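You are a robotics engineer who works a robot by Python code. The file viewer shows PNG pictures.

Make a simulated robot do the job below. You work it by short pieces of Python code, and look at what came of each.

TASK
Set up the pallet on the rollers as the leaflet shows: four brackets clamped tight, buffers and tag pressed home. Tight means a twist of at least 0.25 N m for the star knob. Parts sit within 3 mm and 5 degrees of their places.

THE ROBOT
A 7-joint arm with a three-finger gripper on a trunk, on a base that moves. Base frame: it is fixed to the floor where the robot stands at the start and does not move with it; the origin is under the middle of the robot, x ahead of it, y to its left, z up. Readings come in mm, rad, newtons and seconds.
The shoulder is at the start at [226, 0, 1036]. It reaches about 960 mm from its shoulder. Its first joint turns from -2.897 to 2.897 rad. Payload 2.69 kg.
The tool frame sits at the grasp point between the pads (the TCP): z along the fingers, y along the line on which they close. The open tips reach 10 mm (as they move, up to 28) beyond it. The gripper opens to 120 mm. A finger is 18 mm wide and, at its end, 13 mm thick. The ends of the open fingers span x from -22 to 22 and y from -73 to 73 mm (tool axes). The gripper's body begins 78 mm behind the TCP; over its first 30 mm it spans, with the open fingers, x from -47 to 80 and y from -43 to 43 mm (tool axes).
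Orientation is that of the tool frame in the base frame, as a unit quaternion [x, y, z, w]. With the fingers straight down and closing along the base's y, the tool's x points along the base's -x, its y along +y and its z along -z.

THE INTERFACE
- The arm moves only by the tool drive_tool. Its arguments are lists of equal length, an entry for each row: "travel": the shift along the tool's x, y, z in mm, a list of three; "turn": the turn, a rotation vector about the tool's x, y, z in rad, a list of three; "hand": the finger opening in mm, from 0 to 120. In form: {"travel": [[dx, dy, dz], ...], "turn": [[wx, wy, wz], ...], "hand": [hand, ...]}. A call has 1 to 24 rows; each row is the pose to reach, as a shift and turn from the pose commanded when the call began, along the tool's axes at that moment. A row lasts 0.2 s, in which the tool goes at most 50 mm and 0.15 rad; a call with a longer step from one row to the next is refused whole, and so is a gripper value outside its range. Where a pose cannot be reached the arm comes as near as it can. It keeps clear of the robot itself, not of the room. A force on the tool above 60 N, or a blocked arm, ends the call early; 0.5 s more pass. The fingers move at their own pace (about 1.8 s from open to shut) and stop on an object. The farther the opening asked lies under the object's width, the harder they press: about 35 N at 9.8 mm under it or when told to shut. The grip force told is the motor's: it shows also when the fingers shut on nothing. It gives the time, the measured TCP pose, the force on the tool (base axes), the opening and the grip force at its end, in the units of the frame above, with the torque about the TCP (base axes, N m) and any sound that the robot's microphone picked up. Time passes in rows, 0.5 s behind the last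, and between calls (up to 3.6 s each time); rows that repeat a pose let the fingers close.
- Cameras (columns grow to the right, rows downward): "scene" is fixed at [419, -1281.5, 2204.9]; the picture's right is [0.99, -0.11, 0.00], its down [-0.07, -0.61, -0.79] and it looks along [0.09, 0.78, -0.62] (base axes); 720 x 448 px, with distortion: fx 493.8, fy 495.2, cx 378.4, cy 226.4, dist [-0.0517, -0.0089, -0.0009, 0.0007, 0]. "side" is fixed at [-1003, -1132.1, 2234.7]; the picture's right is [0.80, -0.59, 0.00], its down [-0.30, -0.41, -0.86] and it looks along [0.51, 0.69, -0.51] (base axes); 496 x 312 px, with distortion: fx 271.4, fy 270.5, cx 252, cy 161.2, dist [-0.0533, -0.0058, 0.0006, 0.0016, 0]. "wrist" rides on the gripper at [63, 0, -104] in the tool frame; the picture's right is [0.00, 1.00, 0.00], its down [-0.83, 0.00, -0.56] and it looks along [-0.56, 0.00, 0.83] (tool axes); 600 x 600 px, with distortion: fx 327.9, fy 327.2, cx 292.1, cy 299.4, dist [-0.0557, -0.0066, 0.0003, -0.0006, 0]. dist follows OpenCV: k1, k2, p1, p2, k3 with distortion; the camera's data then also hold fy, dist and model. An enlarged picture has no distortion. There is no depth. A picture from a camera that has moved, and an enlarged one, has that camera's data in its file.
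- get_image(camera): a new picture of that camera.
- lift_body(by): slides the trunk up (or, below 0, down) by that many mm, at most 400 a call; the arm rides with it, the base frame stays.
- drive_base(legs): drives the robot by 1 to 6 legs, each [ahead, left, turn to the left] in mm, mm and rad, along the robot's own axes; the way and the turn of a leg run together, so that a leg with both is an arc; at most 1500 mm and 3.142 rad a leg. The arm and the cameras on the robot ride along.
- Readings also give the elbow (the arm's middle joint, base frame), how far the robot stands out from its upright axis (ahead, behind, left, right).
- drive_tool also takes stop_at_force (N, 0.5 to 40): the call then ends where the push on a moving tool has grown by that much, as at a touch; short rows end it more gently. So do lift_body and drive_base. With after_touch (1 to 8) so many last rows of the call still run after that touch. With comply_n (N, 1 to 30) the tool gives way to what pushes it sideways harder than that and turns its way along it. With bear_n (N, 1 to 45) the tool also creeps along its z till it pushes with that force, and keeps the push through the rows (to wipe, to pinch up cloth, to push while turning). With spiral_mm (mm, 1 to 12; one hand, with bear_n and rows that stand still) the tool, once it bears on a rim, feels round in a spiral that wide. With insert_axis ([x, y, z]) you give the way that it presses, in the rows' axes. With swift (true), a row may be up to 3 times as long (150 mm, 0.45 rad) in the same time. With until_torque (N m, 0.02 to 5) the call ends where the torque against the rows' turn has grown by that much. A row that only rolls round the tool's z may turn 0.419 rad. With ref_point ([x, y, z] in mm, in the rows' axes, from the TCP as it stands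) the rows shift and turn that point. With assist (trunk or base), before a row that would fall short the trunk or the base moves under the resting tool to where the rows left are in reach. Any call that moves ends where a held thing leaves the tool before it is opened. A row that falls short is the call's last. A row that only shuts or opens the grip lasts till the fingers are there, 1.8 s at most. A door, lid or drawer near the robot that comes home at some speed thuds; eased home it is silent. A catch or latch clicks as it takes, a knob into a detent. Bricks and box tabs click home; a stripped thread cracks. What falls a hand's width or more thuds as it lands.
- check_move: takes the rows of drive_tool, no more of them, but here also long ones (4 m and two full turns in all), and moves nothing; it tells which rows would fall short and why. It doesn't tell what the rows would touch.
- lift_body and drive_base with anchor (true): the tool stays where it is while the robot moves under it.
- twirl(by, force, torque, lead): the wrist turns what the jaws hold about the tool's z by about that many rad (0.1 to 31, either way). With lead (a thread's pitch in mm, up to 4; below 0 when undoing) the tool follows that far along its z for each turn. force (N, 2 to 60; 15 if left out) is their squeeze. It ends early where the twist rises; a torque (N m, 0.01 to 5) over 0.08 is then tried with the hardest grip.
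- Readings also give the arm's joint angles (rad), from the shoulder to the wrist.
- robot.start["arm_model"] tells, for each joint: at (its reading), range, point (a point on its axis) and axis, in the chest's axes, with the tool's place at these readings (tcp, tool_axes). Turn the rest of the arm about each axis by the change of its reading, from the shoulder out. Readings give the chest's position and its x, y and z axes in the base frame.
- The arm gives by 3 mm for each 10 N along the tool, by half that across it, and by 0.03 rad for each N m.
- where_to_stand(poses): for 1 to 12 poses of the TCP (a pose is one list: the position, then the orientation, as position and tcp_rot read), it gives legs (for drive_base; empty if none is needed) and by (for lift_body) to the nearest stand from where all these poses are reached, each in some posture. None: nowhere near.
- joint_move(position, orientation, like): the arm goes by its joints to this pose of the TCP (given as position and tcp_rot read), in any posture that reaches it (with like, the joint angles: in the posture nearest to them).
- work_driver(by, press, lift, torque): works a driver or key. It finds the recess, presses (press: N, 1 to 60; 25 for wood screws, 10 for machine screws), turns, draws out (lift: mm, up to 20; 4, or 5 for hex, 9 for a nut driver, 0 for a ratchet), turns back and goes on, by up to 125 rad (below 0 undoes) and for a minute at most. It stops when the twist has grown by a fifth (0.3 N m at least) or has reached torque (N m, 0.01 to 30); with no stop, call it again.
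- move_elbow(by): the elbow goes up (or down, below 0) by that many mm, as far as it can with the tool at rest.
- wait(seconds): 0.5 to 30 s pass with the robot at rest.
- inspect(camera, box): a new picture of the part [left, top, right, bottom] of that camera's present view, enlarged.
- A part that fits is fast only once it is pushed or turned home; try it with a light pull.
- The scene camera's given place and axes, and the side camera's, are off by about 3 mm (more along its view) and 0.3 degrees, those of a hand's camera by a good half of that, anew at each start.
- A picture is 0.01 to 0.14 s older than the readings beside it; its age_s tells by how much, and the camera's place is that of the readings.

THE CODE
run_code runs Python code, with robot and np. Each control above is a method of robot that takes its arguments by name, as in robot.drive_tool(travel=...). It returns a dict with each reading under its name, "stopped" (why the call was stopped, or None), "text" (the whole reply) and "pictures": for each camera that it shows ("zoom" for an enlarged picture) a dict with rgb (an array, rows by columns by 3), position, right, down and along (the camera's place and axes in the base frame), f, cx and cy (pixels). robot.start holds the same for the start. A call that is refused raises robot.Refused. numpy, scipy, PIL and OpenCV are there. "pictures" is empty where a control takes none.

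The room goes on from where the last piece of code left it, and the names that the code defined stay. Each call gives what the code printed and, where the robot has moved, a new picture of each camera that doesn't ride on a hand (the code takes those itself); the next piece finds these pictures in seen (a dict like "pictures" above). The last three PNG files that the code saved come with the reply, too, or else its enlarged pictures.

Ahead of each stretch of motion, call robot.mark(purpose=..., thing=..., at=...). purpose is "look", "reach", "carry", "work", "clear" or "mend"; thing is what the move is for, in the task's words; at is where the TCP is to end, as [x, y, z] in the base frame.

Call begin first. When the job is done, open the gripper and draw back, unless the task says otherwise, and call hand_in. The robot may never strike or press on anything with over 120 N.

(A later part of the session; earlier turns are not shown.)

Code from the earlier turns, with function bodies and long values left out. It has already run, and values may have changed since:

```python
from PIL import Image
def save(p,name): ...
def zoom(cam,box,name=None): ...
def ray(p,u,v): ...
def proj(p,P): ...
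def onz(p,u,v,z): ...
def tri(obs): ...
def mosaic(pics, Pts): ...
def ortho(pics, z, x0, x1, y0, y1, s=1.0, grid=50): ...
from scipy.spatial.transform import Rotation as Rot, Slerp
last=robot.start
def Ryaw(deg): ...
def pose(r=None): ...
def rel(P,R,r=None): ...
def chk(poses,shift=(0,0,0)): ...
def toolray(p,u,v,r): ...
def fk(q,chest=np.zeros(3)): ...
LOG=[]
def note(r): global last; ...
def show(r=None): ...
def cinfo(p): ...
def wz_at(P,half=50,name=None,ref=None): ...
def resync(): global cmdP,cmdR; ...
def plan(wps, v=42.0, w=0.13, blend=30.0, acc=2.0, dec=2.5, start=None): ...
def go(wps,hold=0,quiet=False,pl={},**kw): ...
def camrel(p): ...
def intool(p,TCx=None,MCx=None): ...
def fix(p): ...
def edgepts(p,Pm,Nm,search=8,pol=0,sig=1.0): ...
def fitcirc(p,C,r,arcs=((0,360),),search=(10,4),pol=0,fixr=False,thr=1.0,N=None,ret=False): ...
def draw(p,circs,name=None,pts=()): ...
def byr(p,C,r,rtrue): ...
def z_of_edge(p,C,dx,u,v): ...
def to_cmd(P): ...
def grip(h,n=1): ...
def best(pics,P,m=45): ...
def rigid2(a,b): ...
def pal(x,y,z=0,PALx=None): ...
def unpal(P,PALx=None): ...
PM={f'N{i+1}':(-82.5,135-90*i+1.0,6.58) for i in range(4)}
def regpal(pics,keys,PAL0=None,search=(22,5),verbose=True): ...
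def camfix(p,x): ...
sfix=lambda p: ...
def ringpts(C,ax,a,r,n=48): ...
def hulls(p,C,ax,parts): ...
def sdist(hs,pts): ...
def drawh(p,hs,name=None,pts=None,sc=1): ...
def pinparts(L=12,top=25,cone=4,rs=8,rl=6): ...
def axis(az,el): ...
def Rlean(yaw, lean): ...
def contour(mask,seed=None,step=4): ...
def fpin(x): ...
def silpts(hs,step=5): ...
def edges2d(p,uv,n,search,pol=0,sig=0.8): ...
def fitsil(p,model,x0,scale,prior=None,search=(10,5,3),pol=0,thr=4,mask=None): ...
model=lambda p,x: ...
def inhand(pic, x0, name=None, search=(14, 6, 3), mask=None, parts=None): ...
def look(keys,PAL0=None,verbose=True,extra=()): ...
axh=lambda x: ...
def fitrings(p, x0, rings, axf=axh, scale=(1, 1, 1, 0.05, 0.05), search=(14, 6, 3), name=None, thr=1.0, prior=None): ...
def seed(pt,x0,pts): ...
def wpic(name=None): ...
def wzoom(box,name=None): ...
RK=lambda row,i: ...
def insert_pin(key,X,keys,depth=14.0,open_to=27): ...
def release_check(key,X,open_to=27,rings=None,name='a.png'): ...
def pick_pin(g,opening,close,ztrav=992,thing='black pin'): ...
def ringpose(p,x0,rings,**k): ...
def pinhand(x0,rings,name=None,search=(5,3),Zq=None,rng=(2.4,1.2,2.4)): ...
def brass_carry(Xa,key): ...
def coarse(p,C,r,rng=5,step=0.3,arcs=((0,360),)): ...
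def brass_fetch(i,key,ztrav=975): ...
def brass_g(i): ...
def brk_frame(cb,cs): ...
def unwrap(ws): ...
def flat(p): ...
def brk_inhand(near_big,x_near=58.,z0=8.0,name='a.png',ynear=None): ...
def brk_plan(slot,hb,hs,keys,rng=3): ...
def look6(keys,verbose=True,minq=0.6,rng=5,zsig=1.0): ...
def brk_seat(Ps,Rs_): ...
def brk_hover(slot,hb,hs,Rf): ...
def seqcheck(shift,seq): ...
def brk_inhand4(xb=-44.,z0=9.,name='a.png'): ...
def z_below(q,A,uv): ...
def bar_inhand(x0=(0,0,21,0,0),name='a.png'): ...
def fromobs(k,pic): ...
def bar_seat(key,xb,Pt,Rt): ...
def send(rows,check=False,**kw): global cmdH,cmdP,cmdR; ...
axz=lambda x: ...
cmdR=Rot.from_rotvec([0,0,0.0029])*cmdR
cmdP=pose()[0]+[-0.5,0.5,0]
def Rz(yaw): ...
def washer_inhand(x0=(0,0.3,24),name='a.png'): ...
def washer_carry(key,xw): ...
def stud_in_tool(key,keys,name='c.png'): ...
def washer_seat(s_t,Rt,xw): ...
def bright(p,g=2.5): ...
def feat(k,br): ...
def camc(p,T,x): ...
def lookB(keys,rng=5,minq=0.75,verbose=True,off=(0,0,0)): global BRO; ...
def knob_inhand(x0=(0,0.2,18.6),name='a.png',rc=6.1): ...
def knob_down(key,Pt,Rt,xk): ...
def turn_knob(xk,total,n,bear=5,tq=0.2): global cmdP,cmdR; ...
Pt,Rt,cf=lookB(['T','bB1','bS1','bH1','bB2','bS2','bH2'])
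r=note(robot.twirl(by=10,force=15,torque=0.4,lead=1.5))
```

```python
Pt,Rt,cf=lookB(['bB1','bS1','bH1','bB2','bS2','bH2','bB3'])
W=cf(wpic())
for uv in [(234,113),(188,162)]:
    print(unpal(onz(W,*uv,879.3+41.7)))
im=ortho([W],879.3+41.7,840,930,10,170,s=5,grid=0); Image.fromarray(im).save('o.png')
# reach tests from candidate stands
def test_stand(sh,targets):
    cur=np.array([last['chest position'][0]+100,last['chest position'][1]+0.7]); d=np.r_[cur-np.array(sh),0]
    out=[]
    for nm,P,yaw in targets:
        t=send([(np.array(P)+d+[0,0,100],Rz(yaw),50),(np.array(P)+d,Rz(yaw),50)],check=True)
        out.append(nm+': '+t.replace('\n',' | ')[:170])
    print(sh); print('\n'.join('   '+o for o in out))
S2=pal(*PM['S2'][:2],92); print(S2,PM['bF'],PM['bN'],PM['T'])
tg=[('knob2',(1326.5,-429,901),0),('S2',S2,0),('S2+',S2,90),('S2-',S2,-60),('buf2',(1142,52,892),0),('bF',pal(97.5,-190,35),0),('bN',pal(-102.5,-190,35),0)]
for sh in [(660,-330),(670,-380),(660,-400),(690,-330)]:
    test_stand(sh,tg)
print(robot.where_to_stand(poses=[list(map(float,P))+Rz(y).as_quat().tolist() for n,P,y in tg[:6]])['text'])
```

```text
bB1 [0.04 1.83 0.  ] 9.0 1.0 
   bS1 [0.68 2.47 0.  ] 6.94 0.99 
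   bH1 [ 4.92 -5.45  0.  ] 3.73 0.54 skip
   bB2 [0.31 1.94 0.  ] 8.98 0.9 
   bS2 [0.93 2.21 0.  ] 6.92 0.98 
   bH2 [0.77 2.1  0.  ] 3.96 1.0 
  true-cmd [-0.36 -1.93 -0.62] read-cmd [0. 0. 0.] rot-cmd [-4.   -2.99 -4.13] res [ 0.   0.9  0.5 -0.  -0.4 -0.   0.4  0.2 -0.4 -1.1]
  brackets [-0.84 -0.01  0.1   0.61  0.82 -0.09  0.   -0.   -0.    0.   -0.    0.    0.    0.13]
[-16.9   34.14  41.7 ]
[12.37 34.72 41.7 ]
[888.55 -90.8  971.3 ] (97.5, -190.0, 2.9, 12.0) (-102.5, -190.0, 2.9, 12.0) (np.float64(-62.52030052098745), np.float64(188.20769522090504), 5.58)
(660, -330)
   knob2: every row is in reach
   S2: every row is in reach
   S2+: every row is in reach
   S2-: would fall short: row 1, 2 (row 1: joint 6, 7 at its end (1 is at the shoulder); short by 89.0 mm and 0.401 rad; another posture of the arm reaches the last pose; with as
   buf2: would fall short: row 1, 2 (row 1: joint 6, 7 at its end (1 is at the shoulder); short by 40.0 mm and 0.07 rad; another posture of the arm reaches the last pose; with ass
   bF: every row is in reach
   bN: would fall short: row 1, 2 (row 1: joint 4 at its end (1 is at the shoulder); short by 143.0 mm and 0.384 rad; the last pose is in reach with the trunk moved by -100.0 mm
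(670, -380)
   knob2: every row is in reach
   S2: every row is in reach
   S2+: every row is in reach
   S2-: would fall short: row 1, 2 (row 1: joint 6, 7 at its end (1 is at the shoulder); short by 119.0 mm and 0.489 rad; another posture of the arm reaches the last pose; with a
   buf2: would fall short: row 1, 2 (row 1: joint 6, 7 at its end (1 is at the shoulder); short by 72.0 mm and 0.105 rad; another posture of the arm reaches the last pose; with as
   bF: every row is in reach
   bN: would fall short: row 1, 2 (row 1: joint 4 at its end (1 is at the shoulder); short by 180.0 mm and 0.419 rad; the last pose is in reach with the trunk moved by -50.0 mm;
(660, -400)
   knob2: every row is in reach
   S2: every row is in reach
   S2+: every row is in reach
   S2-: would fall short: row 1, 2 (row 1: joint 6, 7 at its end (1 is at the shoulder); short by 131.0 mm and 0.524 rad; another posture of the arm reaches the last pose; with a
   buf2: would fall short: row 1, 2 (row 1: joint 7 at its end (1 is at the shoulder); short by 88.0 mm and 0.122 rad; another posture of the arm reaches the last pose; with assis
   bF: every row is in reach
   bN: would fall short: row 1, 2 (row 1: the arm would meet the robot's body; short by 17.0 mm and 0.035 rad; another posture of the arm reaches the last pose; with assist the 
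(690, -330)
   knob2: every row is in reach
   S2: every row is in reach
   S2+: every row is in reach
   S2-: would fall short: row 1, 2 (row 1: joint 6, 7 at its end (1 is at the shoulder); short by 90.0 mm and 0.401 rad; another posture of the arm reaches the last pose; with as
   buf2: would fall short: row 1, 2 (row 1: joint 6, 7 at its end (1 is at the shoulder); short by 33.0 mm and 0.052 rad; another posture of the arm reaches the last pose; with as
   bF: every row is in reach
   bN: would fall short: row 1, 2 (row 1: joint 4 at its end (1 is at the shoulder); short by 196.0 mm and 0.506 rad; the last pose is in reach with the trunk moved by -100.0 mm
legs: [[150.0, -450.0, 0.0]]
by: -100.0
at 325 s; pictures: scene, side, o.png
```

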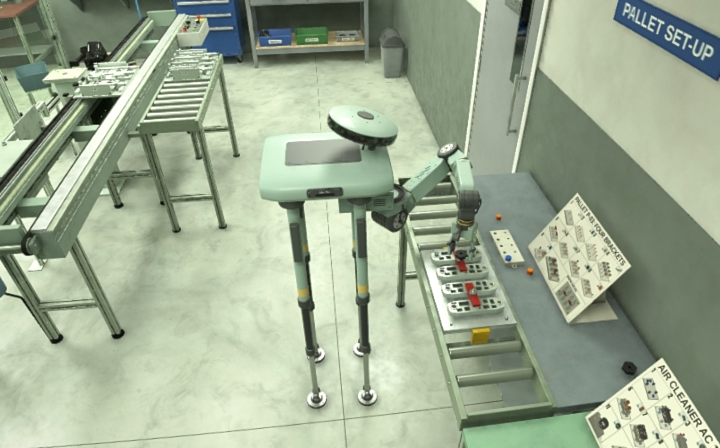

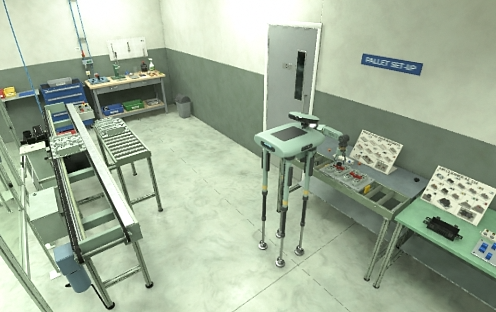

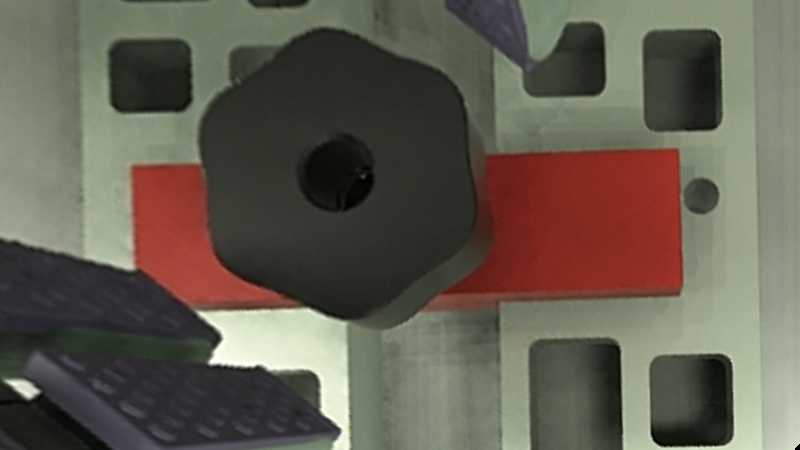

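```python
Sx=sfix(seen['scene'])
for nm,uv,z in [('caster FL',(361,350),10),('caster FR',(367,397),10),('caster RR',(317,400),10),('caster RL',(316,355),10),('conv leg',(401,304),0),('rail a',(420,270),865),('rail b',(461,424),865),('rail c',(400,185),865)]:
    print(nm,onz(Sx,*uv,z))
z=zoom('scene',[290,200,560,440],'z.png')
print([ (l['robot x, y, heading']) for i,l in enumerate(LOG) if i==0 or abs(l['robot x, y, heading'][1]-LOG[i-1]['robot x, y, heading'][1])>20 or abs(l['robot x, y, heading'][0]-LOG[i-1]['robot x, y, heading'][0])>20])
def test_path(sh,pts):
    cur=np.array([last['chest position'][0]+100,last['chest position'][1]+0.7]); d=np.r_[cur-np.array(sh),0]
    t=send([(np.array(P)+d,Rz(yaw),50) for P,yaw in pts],check=True); print(sh,t.replace('\n',' | ')[:400])
for sh in [(704,-175),(690,-210),(680,-240),(720,-130)]:
    test_path(sh,[((sh[0]+330,sh[1]-200,1020),0),((1250,-420,1000),0),((1326.5,-429,960),0),((1326.5,-429,901),0),((1332,-432,899),0)])
for sh in [(530,200),(520,170),(540,240)]:
    test_path(sh,[((888,-91,1020),0),((888,-91,971),0),((888,-91,1020),0),((1142,52,980),0),((1142,52,892),0),((1142,52,980),0),(pal(97.5,-190,120),0),(pal(97.5,-190,35),0),(pal(97.5,-190,140),0),((1142,405,1000),0),((1142,405,892),0),((1142,405,1000),0),(pal(-102.5,-190,130),0),(pal(-102.5,-190,35),0),(pal(-102.5,-190,130),0),((1094,122,1000),0),((1094,122,905),0),((1094,122,1000),0),(pal(-62.5,188,120),0),(pal(-62.5,188,30),0)])
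```

```text
caster FL [508.1 405.2  10. ]
caster FR [515.28 112.66  10.  ]
caster RR [265.62 120.35  10.  ]
caster RL [263.25 396.06  10.  ]
conv leg [774.26 727.5    0.  ]
rail a [734.25 107.68 865.  ]
rail b [ 743.1  -550.81  865.  ]
rail c [739.41 712.14 865.  ]
[[457.0, 416.5, 0.003], [397.2, -262.4, 0.005], [406.8, 264.3, 0.006]]
(704, -175) every row is in reach
(690, -210) every row is in reach
(680, -240) every row is in reach
(720, -130) every row is in reach
(530, 200) every row is in reach
(520, 170) would fall short: row 10, 11, 12 (row 10: joint 7 at its end (1 is at the shoulder); short by 23.0 mm and 0.0 rad; another posture of the arm reaches the last pose; with assist the robot looks for a place from which the rows are in reach)
(540, 240) every row is in reach
at 325 s; pictures: scene, side, z.png
```

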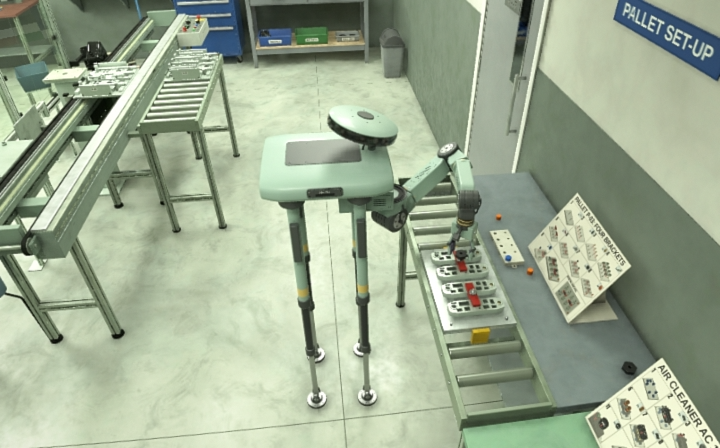

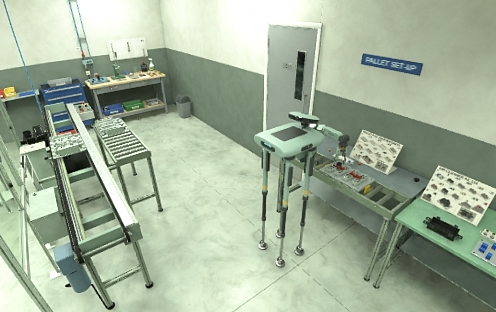

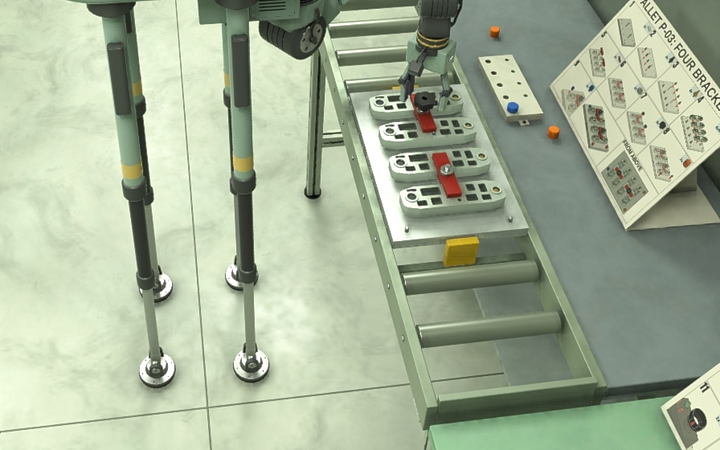

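```python
def drive_to(x,y):
    global cmdP,cmdR
    bx,by,h=last['robot x, y, heading']; d=Rot.from_euler('z',-h).apply([x-bx,y-by,0])
    off=cmdP-pose()[0]
    r=note(robot.drive_base(legs=[[float(d[0]),float(d[1]),0.]])); h2=r['robot x, y, heading'][2]
    cmdP=pose()[0]; cmdR=Rot.from_euler('z',h2-h)*cmdR
    show(); print(r['robot x, y, heading'],r['stopped'],r['chest position']); return r
robot.mark(purpose='clear',thing='star knob',at=[990,73,1025])
go([(cmdP+[0,0,42],None,60.),([990,73,1025],Rz(0),58.)],pl=dict(blend=18))
robot.mark(purpose='reach',thing='second star knob',at=[1326.5,-429,901.3])
drive_to(458,-238)
K2=np.array([1326.5,-429,882.7])
rows=plan([([1290,-429,1000],Rz(0),58.),([1322,-429,950],Rz(0),58.)]); print(send(rows,check=True))
Sx=sfix(zoom('scene',[605,350,655,385],'z.png'))
```

```text
t 327.5 pos [ 991.8   71.9 1025.8] ypr [-0.   -0.23 -0.11] F [-0.1, -0.2, -0.8] T [0.0, -0.04, 0.0] w 57.8 ff 0.0 stop None q [-0.546, 1.892, 1.161, 1.927, 1.117, 1.817, 1.644]
   meas-cmd [ 1.8 -1.1  0.8] [-4.    1.   -0.01] rows 10
    ["joints allow a turn about the tool's z of: [1.396, -4.712]"]
t 332.2 pos [1039.8 -445.3 1024.2] ypr [-0.11 -0.23 -0.11] F [0.6, -0.4, 0.0] T [-0.04, 0.02, 0.01] w 57.8 ff 0.0 stop None q [-0.546, 1.894, 1.159, 1.929, 1.117, 1.817, 1.642]
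[454.2, -252.9, 0.0] None [578.8, -252.8, 1028.7]
every row is in reach
at 332 s; pictures: scene, side, z.png
```

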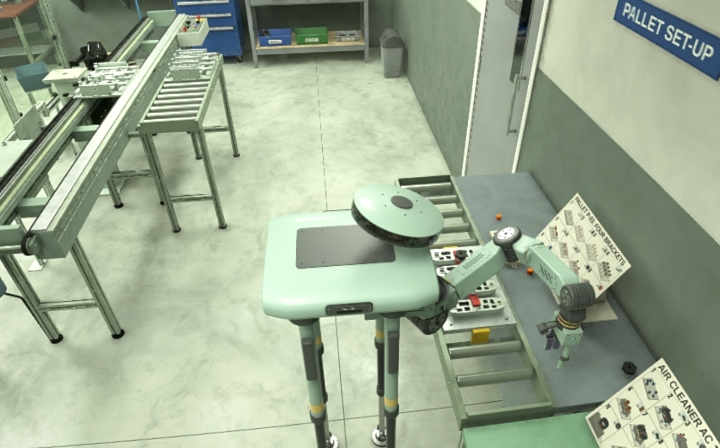

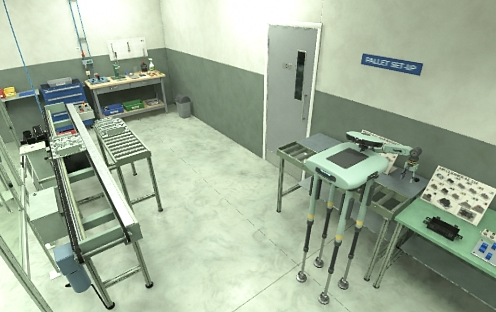

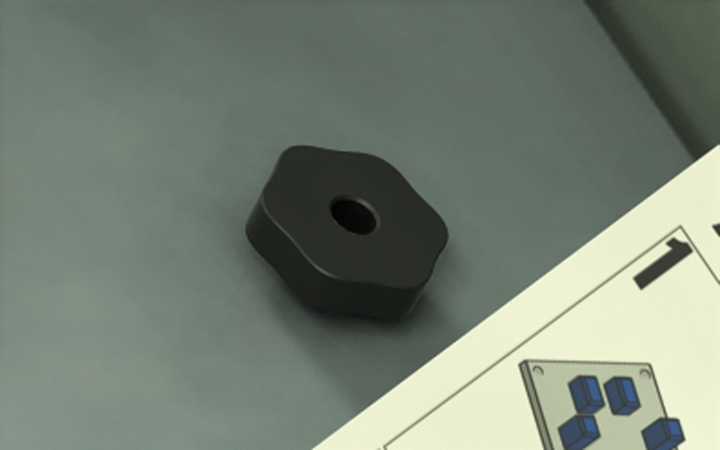

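```python
c=fitcirc(Sx,coarse(Sx,K2,6.1,3),6.1,search=(5,3)); print(c)
go([([1295,-429,1000],Rz(0),58.),([1324,-429,945],Rz(0),58.)],pl=dict(blend=45))
W=fix(wpic('w.png')); u,v=proj(W,K2); f=bright(fix(wzoom([u-70,v-70,u+70,v+70])),1.6)
c=fitcirc(f,coarse(f,K2,6.24,8),6.24,search=(4,2)); print(c); draw(f,[c],'a.png')
```

```text
(array([1326.91, -430.64,  882.7 ]), np.float64(5.331017574175222), np.float64(0.83))
t 334.5 pos [1323.3 -427.1  944.4] ypr [ 0.34 -0.   -0.11] F [-0.5, -0.6, 0.8] T [0.0, -0.02, 0.01] w 57.8 ff 0.0 stop None q [-0.173, 1.768, 1.47, 0.869, 1.484, 1.773, 2.426]
   meas-cmd [-0.7  1.9 -0.6] [-4.01  4.99  5.99] rows 10
    ["joints allow a turn about the tool's z of: [0.524, -5.411]"]
(array([1328.33, -432.49,  882.7 ]), np.float64(6.250455711625283), np.float64(1.0))
at 335 s; pictures: scene, side, w.png, a.png
```

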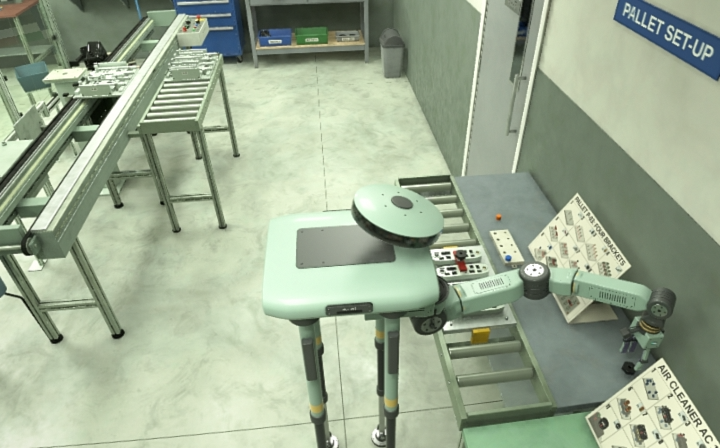

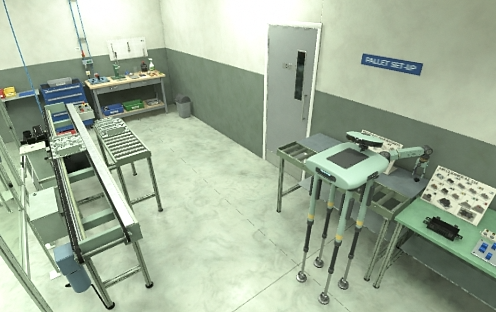

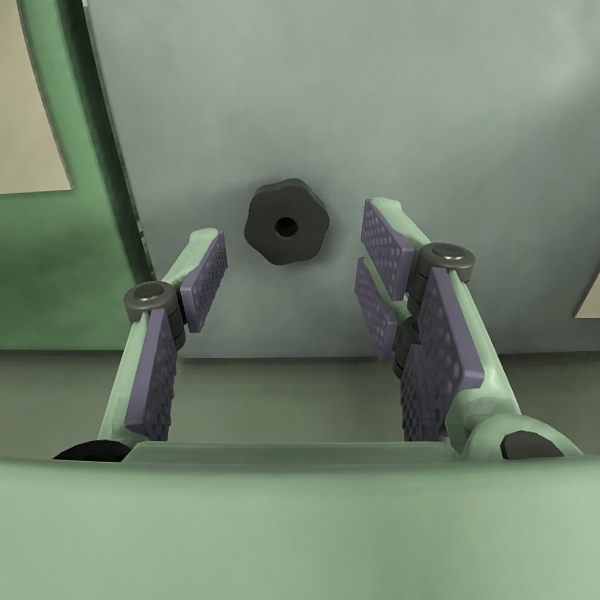

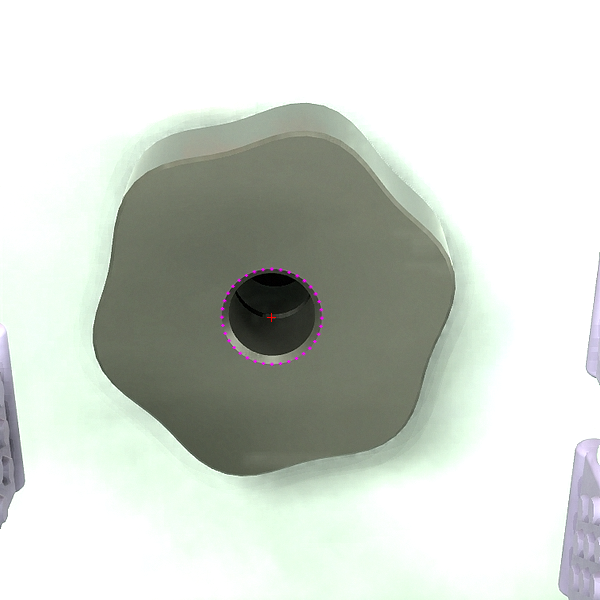

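```python
G=np.array([c[0][0],c[0][1],901.6])
wps=[(G+[0,0,16],None,58.),(G,None,58.)]
t=send(plan(wps,blend=8),check=True); print(t)
if 'every' in t:
    go(wps,pl=dict(blend=8,v=25))
    xk=knob_inhand((0,0,18.6),rc=6.24)
    if np.hypot(xk[0],xk[1])<2.0:
        grip(41.); xk=knob_inhand((0,0,18.6),rc=6.24)
```

```text
every row is in reach
t 335.7 pos [1329.1 -431.9  901. ] ypr [ 0.34 -0.11 -0.11] F [0.7, 0.6, 0.1] T [-0.02, -0.02, 0.04] w 57.8 ff 0.1 stop None q [-0.175, 1.71, 1.497, 0.887, 1.508, 1.714, 2.419]
   meas-cmd [ 0.77  0.59 -0.6 ] [-4.01  2.99  5.99] rows 4
    ["joints allow a turn about the tool's z of: [0.524, -5.411]"]
  knob hole [ 2.39 -0.24 18.6 ] (np.float64(6.0137320263210885), np.float64(0.9)) bore [ 1.99 -0.01 19.3 ] (np.float64(5.577071457092853), np.float64(0.84)) lobes 23.578548476671827 21.161367760506415 -14.179557050032438
at 336 s; pictures: scene, side, a.png
```

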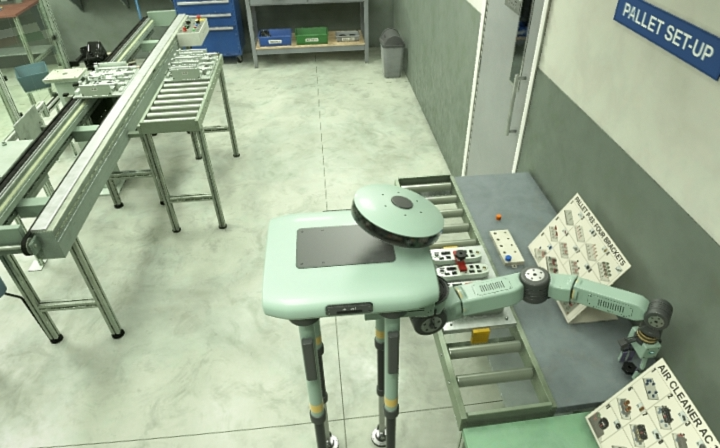

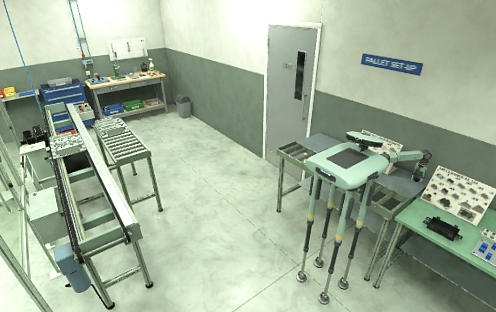

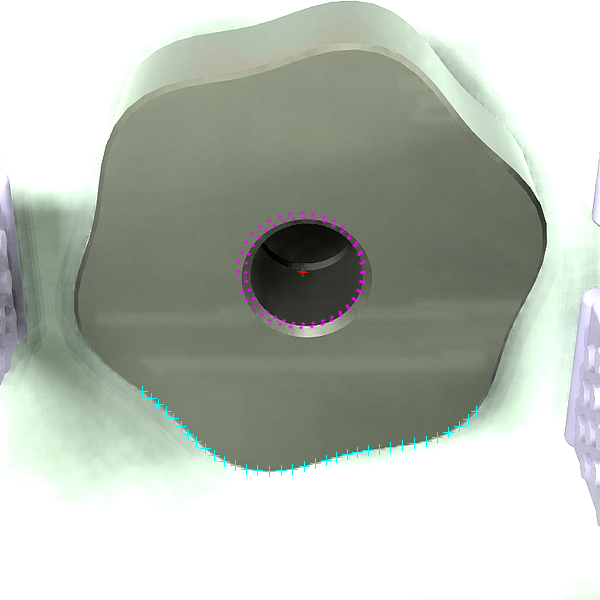

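```python
def knob_inhand2(x0=(0,0,18.6),name='a.png'):
    f=flat(bright(wzoom([222,190,362,330]),1.6)); P=np.array(x0,float)*[-1,1,-1]
    ci=fitcirc(f,coarse(f,P-[0,0,0.7],5.43,3,step=0.15),5.43,search=(3,2))
    c=fitcirc(f,ci[0]+[0,0,0.7],6.24,search=(3,2))
    k=6.24/c[1]; k2=5.43/ci[1]; cam=np.array(f['position']); k=(k+k2)/2
    X=(cam+(c[0]-cam)*k)*[-1,1,-1]
    print('  hole',c[0]*[-1,1,-1],c[1:],'bore',ci[0]*[-1,1,-1],ci[1:],'scaled',X); draw(f,[c,ci],name); return c[0]*[-1,1,-1],X
a,X=knob_inhand2()
P1=cmdP+cmdR.apply([0.8*(a[0]+X[0])/2,0,0])
r=send([(P1,cmdR,52.),(P1,cmdR,41.)]); show()
a,X=knob_inhand2()
```

```text
hole [ 1.54  0.3  18.6 ] (np.float64(6.237811479716912), np.float64(1.0)) bore [ 1.6  0.3 19.3] (np.float64(5.4196604532761645), np.float64(1.0)) scaled [ 1.47  0.3  18.74]
t 336.3 pos [1327.4 -432.5  901.9] ypr [ 0.34 -0.11 -0.11] F [-0.5, -1.2, 0.3] T [0.01, -0.01, 0.0] w 44.2 ff 11.6 stop None q [-0.176, 1.71, 1.496, 0.894, 1.508, 1.714, 2.412]
  hole [ 0.25 -0.17 18.6 ] (np.float64(6.218829388133263), np.float64(1.0)) bore [ 0.3  -0.17 19.3 ] (np.float64(5.403243600722411), np.float64(1.0)) scaled [-0.   -0.17 19.1 ]
at 336 s; pictures: scene, side, a.png
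```

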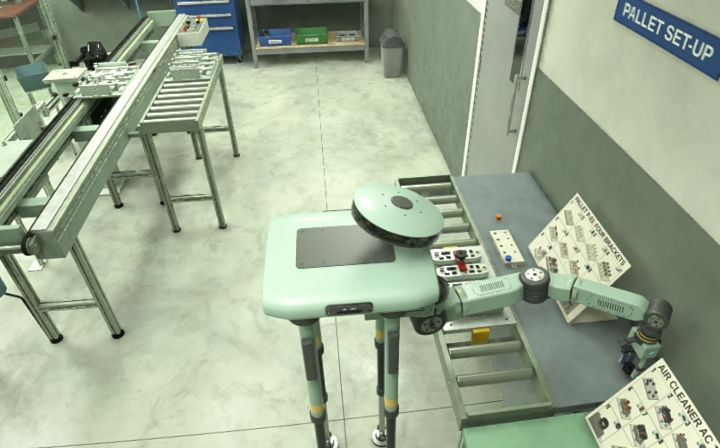

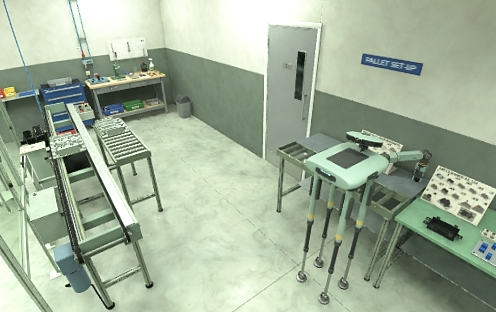

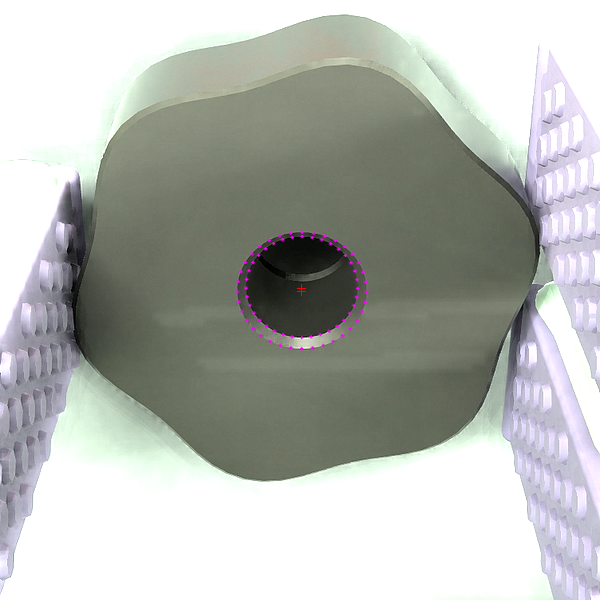

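```python
robot.mark(purpose='carry',thing='second star knob',at=[float(v) for v in pal(*PM['S2'][:2],100)])
wps=[(cmdP+[-4,0,70],Rz(5),None),([1130,-432,1025],Rz(70),None),([1048,-515,1025],Rz(115),None)]
t=send(plan(wps,blend=[35,55],v=36),check=True); print(t)
if 'every' in t:
    go(wps,pl=dict(blend=[35,55],v=36))
    if last['width']>42 and not last['stopped']:
        a,X=knob_inhand2()
        drive_to(311,210)
        p=wpic('w.png')
```

```text
every row is in reach
t 340.4 pos [1048.6 -514.3 1025.8] ypr [115.01  -0.32   0.07] F [-1.4, 0.2, -0.8] T [0.02, -0.01, 0.02] w 44.2 ff 11.6 stop None q [-0.372, 1.998, 1.29, 1.782, 1.091, 1.73, -0.374]
   meas-cmd [0.6 0.7 0.8] [-0.78 -0.53  0.08] rows 19
    ["joints allow a turn about the tool's z of: [3.491, -2.618]"]
  hole [ 0.29 -0.16 18.6 ] (np.float64(6.220671050590509), np.float64(1.0)) bore [ 0.34 -0.16 19.3 ] (np.float64(5.4098192388392246), np.float64(1.0)) scaled [ 0.08 -0.16 19.01]
t 344.6 pos [ 904.2  -51.8 1026. ] ypr [115.73  -0.16   0.04] F [-0.8, -0.4, -1.5] T [-0.02, 0.02, 0.0] w 44.2 ff 11.6 stop None q [-0.372, 1.998, 1.29, 1.782, 1.091, 1.731, -0.37]
[305.9, 205.7, 0.016] None [433.1, 205.7, 1029.8]
at 345 s; pictures: scene, side, a.png, w.png
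```

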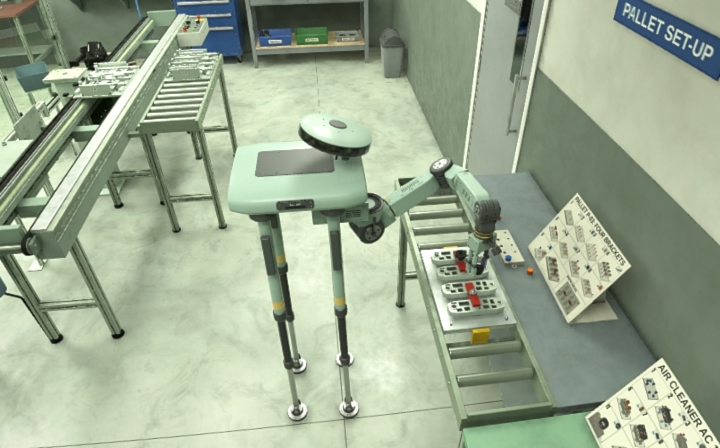

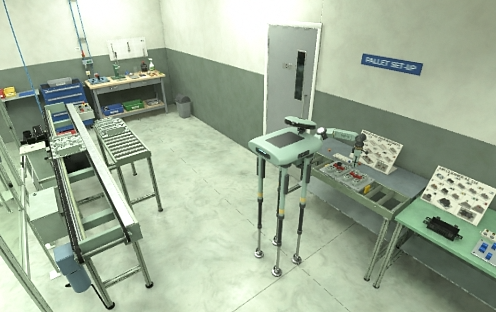

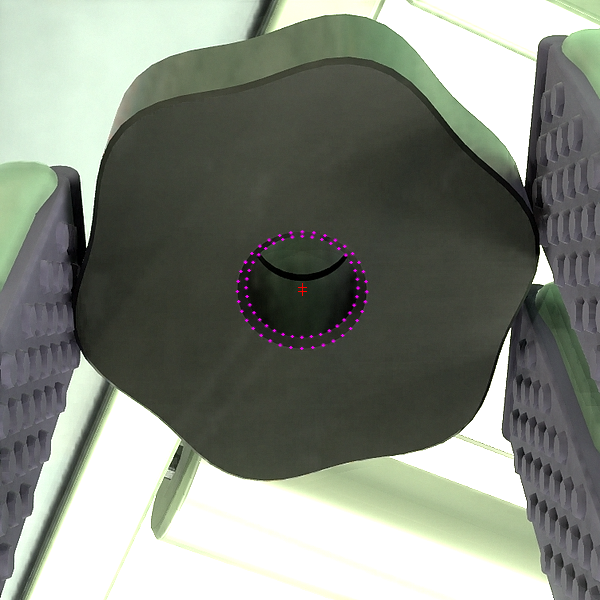

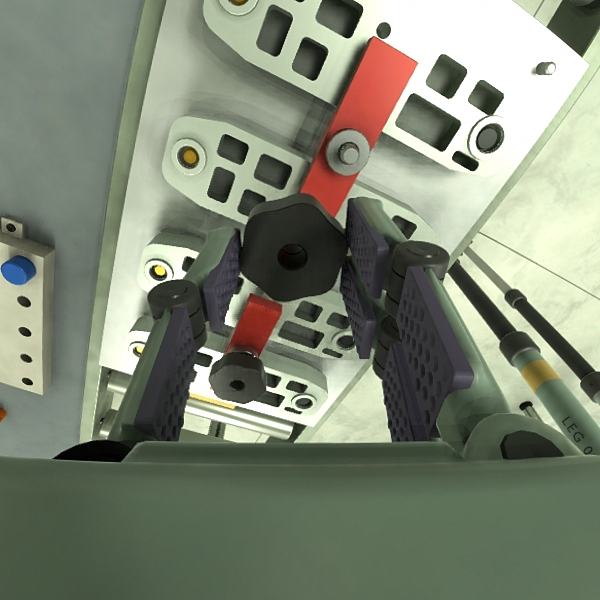

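```python
Pt,Rt,cf=lookB(['S2','bS3','bB4','bH4','bN','bS2','bB2','bB1'])
print(Pt)
W=cf(wpic()); im=ortho([W],879.3+41.7,850,930,-160,-50,s=6,grid=0); Image.fromarray(im).save('o.png')
u,v=proj(W,pal(-102.5,-190,6)); Zpin=cf(wzoom([u-40,v-40,u+40,v+40],'z.png'))
```

```text
S2 [-0.19  0.22  0.  ] 3.96 1.0 
   bS3 [0.39 0.35 0.  ] 6.95 1.0 
   bB4 [ 0.74 -0.78  0.  ] 9.0 1.0 
   bH4 [ 0.89 -0.38  0.  ] 3.95 1.0 
   bN [ 0.42 -0.05  0.  ] 2.71 0.73 skip
   bS2 [-0.76  0.29  0.  ] 7.02 0.99 
   bB2 [-0.74 -0.2   0.  ] 8.93 0.86 
   bB1 [-1.17  0.06  0.  ] 8.96 1.0 
  true-cmd [ 0.29 -0.24  0.01] read-cmd [0. 0. 0.] rot-cmd [-2.74  0.07 -8.24] res [ 0.2 -0.5  0.1  0.1 -0.2 -0.1  0.3  0.2 -0.4  0.6 -0.2  0.4 -0.1 -0.7]
  brackets [-0.84 -0.03  0.08  0.59  0.78 -0.1   0.75 -0.1  -0.05  0.82 -0.61  0.06  0.02  0.12]
[ 904.49  -52.04 1026.01]
at 345 s; pictures: o.png, z.png
```

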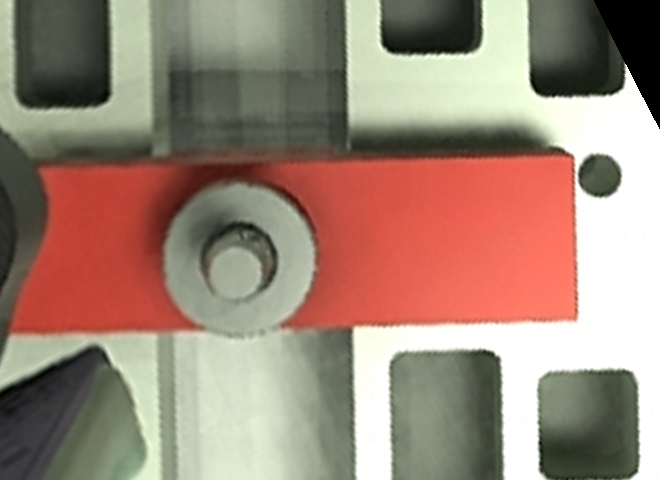

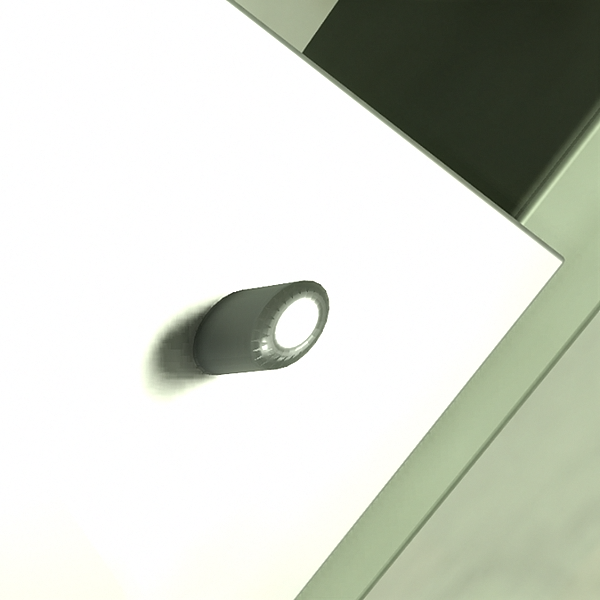

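```python
xk=np.array([0.1,-0.16,19.0]); Rn=Rz(236)
Pn=pal(*PM['S2'][:2],61.3+6)-Rn.apply(xk+[0,0,26])-(Pt-cmdP)
wps=[(Pn,Rn,None)]
t=send(plan(wps,w=0.145),check=True); print(t)
if 'every' in t:
    go(wps,pl=dict(w=0.145))
    a,X=knob_inhand2()
    Pt,Rt,cf=lookB(['bS3','bB3','bH3','bS4','bB4','bS2','bB2','bH2'])
    print('stud in tool',Rt.inv().apply(pal(*PM['S2'][:2],61.3)-Pt)); p=wpic('w.png')
```

```text
every row is in reach
t 348.4 pos [887.7 -89.5 991.8] ypr [-124.21   -0.21   -0.15] F [0.2, -0.3, -1.2] T [0.01, 0.01, -0.01] w 44.2 ff 11.6 stop None q [-0.279, 2.005, 1.382, 1.803, 1.108, 1.637, -2.539]
   meas-cmd [-0.41  1.32  0.21] [-4.58  1.36 -3.6 ] rows 17
    ["joints allow a turn about the tool's z of: [5.585, -0.524]"]
  hole [-0.38 -0.56 18.6 ] (np.float64(6.077150419407535), np.float64(0.66)) bore [-0.83 -0.71 19.3 ] (np.float64(5.386382064981965), np.float64(0.83)) scaled [-1.45 -0.56 20.7 ]
   bS3 [ 0.28 -0.97  0.  ] 6.93 1.0 
   bB3 [ 0.59 -1.77  0.  ] 8.94 1.0 
   bH3 [3.14 4.86 0.  ] 3.8 0.46 skip
   bS4 [ 0.68 -1.12  0.  ] 6.93 0.99 
   bB4 [ 0.87 -1.55  0.  ] 8.98 1.0 
  true-cmd [-0.52  1.36  0.25] read-cmd [-0.41  1.32  0.21] rot-cmd [-3.01  0.77 -6.92] res [ 0.5  0.1 -0.2  0.2 -0.4 -0.3 -0.  -0. ]
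  brackets [-0.85 -0.03  0.09  0.59  0.78 -0.1   0.77 -0.12  0.03  0.83 -0.69 -0.    0.03  0.04]
stud in tool [-0.64  1.34 51.24]
at 348 s; pictures: scene, side, a.png, w.png
```

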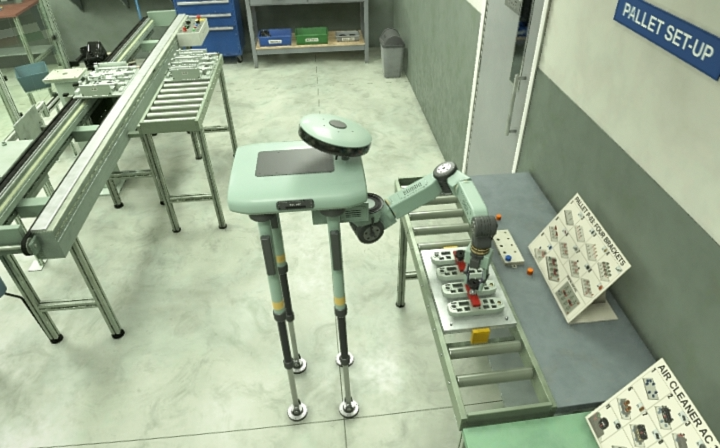

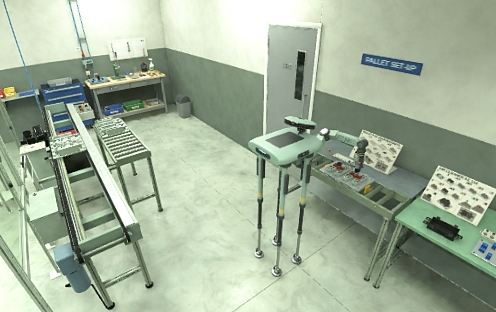

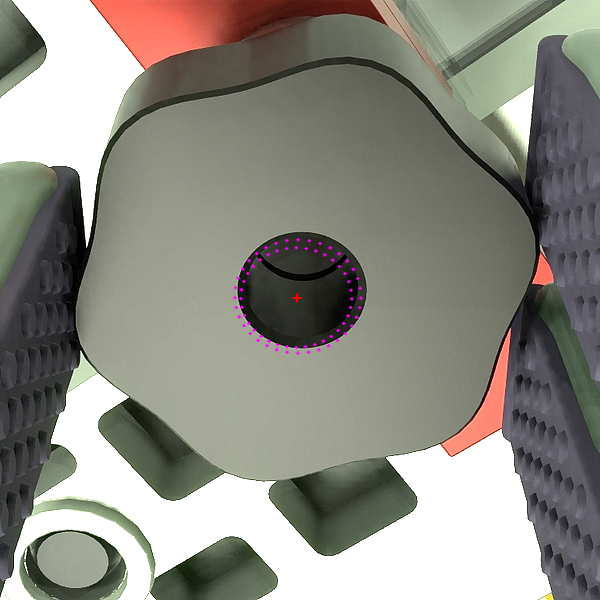

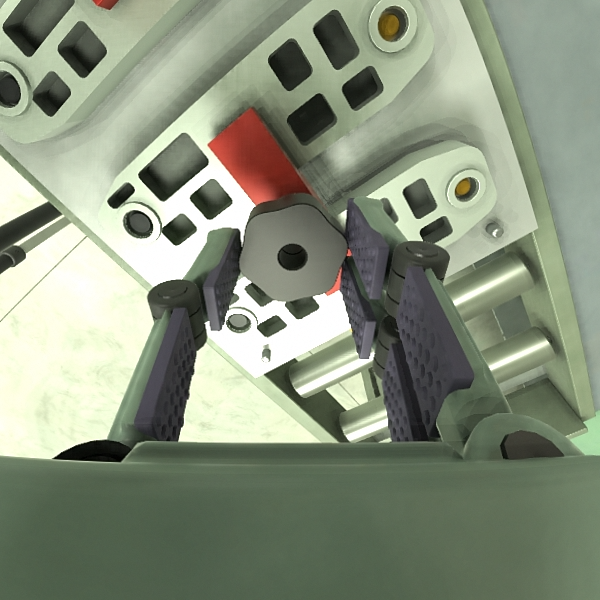

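```python
Zpin2=cf(wzoom([454,190,534,270],'z.png'))
Pa=knob_down('S2',Pt,Rt,xk)
print(last['text'])
Pt,Rt,cf=lookB(['bS3','bB3','bS4','bB4'])
print('stud in tool',Rt.inv().apply(pal(*PM['S2'][:2],61.3)-Pt)); a=knob_inhand((0.2,-0.16,19),rc=6.24)
```

```text
move [ 1.   -1.5  -6.24]
t 350.4 pos [888.  -91.  980.7] ypr [-124.31   -0.11   -0.2 ] F [-0.1, -1.2, 0.2] T [-0.03, 0.05, -0.02] w 44.2 ff 12.0 stop stopped in row 8: the force on the tool changed by as much as was asked; the commanded pose now lies on the row's line, as far along as the tool got q [-0.278, 1.991, 1.401, 1.815, 1.124, 1.616, -2.543]
  cmd below first level 4.65224764528773
clock: 350.4
position: [888.0, -91.0, 980.7]
tcp_rot: [0.884, 0.467, 0.0, 0.002]
force: [-0.1, -1.2, 0.2]
torque: [-0.03, 0.05, -0.02]
width: 44.2
finger_force: 12.0
joint angles: [-0.278, 1.991, 1.401, 1.815, 1.124, 1.616, -2.543]
elbow: [853.9, 270.7, 1182.4]
joints allow a turn about the tool's z of: [5.585, -0.524]
trunk travel left (down, up): [-606.0, 7.0]
robot x, y, heading: [305.8, 206.0, 0.016]
stands out: [640.0, 306.0, 306.0, 352.0]
chest position: [432.9, 206.2, 1029.4]
chest axes: [[0.9999, 0.0157, 0.0], [-0.0157, 0.9999, 0.0], [0.0, 0.0, 1.0]]
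stopped in row 8: the force on the tool changed by as much as was asked; the commanded pose now lies on the row's line, as far along as the tool got
   bS3 [ 0.9  -1.03  0.  ] 6.98 0.9 
   bB3 [-0.28 -1.54  0.  ] 9.02 1.0 
   bS4 [ 1.27 -1.74  0.  ] 6.98 0.99 
   bB4 [-0.04 -2.38  0.  ] 9.08 0.96 
  true-cmd [-0.7   1.29 -1.26] read-cmd [-1.11  1.32  0.  ] rot-cmd [-4.55 -0.03 -6.54] res [ 0.3 -0.1  0.   0.4 -0.2  0.  -0.1 -0.4]
  brackets [-0.84 -0.04  0.09  0.59  0.78 -0.1   0.77 -0.09  0.01  0.84 -0.69  0.01  0.04  0.05]
stud in tool [ 0.3  -0.1  38.84]
  knob hole [-0.02 -0.09 19.  ] (np.float64(6.228075767186793), np.float64(1.0)) bore [ 0.29 -0.09 19.7 ] (np.float64(5.596688340363534), np.float64(0.84)) lobes 22.92018405273873 20.513021004904804 -15.195752162351699
at 350 s; pictures: scene, side, z.png, a.png
```

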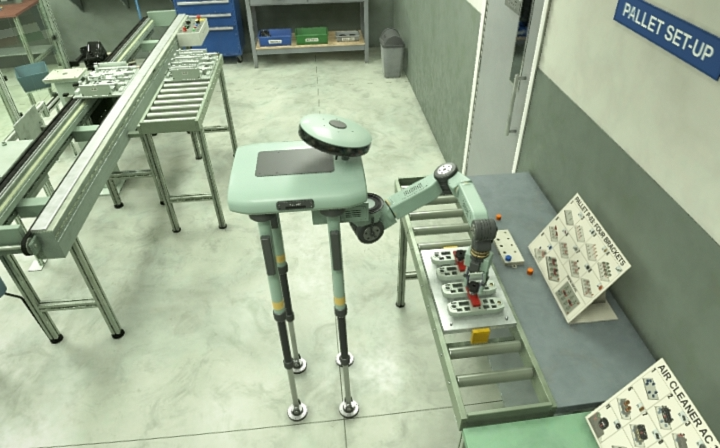

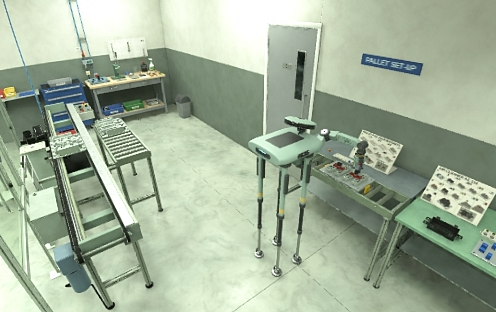

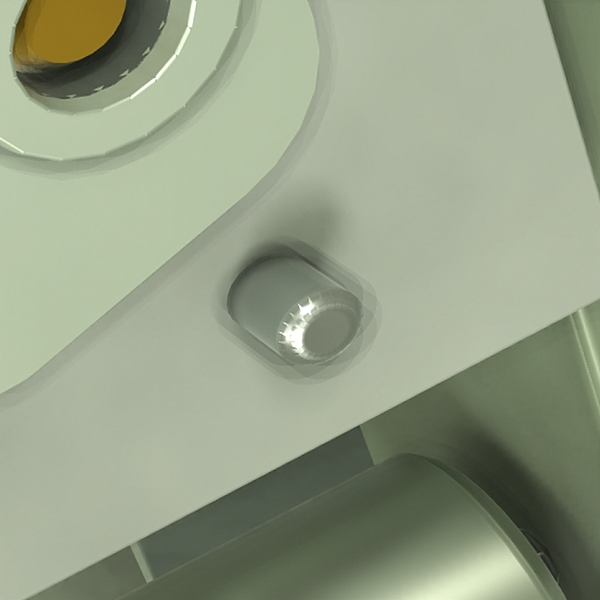

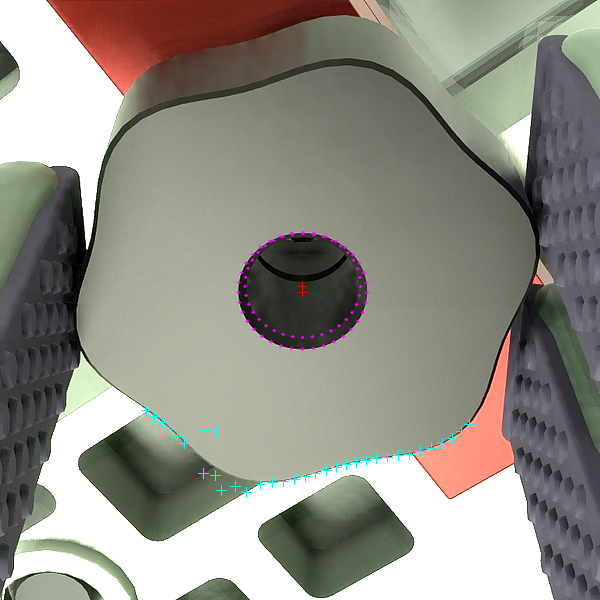

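```python
robot.mark(purpose='work',thing='second star knob',at=[float(v) for v in pal(*PM['S2'][:2],93)])
r=turn_knob(np.array([0.,0.,19.]),5.2,15,bear=5,tq=0.2)
Pt,Rt,cf=lookB(['bS3','bB3','bS4','bB4','bH3','bH4'])
print('stud in tool',Rt.inv().apply(pal(*PM['S2'][:2],61.3)-Pt)); a=knob_inhand((0.,-0.1,19),rc=6.24)
```

```text
t 354.0 pos [889.1 -90.1 978.4] ypr [-62.26   0.    -0.  ] F [0.6, -1.2, 2.2] T [0.06, -0.13, 0.01] w 44.2 ff 11.8 stop None q [-0.147, 1.604, 1.112, 1.81, 1.419, 2.007, 2.539]
['chest position: [432.7, 206.2, 1029.5]', 'chest axes: [[0.9999, 0.0157, 0.0002], [-0.0157, 0.9999, 0.0], [-0.0002, 0.0, 1.0]]']
   bS3 [ 0.31 -1.21  0.  ] 6.92 0.96 
   bB3 [ 0.07 -1.45  0.  ] 9.0 0.99 
   bS4 [-4.21 -4.59  0.  ] 6.74 0.41 skip
   bB4 [ 0.18 -1.59  0.  ] 9.05 0.97 
   bH3 [4.46 3.62 0.  ] 4.16 0.43 skip
   bH4 [ 0.5  -1.64  0.  ] 3.93 0.41 skip
  true-cmd [-0.2   1.33 -0.24] read-cmd [-0.01  2.22  0.  ] rot-cmd [-3.36  3.28 -7.03] res [-0.  -0.1 -0.2  0.   0.2  0.1]
  brackets [-0.84 -0.04  0.08  0.6   0.78 -0.1   0.78 -0.08 -0.01  0.82 -0.69 -0.01  0.05  0.05]
stud in tool [ 0.32 -0.17 37.56]
  knob hole [ 0.81 -0.47 19.  ] (np.float64(5.893734116337362), np.float64(0.86)) bore [ 0.42 -0.4  19.7 ] (np.float64(5.544119456872579), np.float64(0.82)) lobes 23.503787888657413 21.146952873967898 -13.483096761056245
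at 354 s; pictures: scene, side, a.png
```

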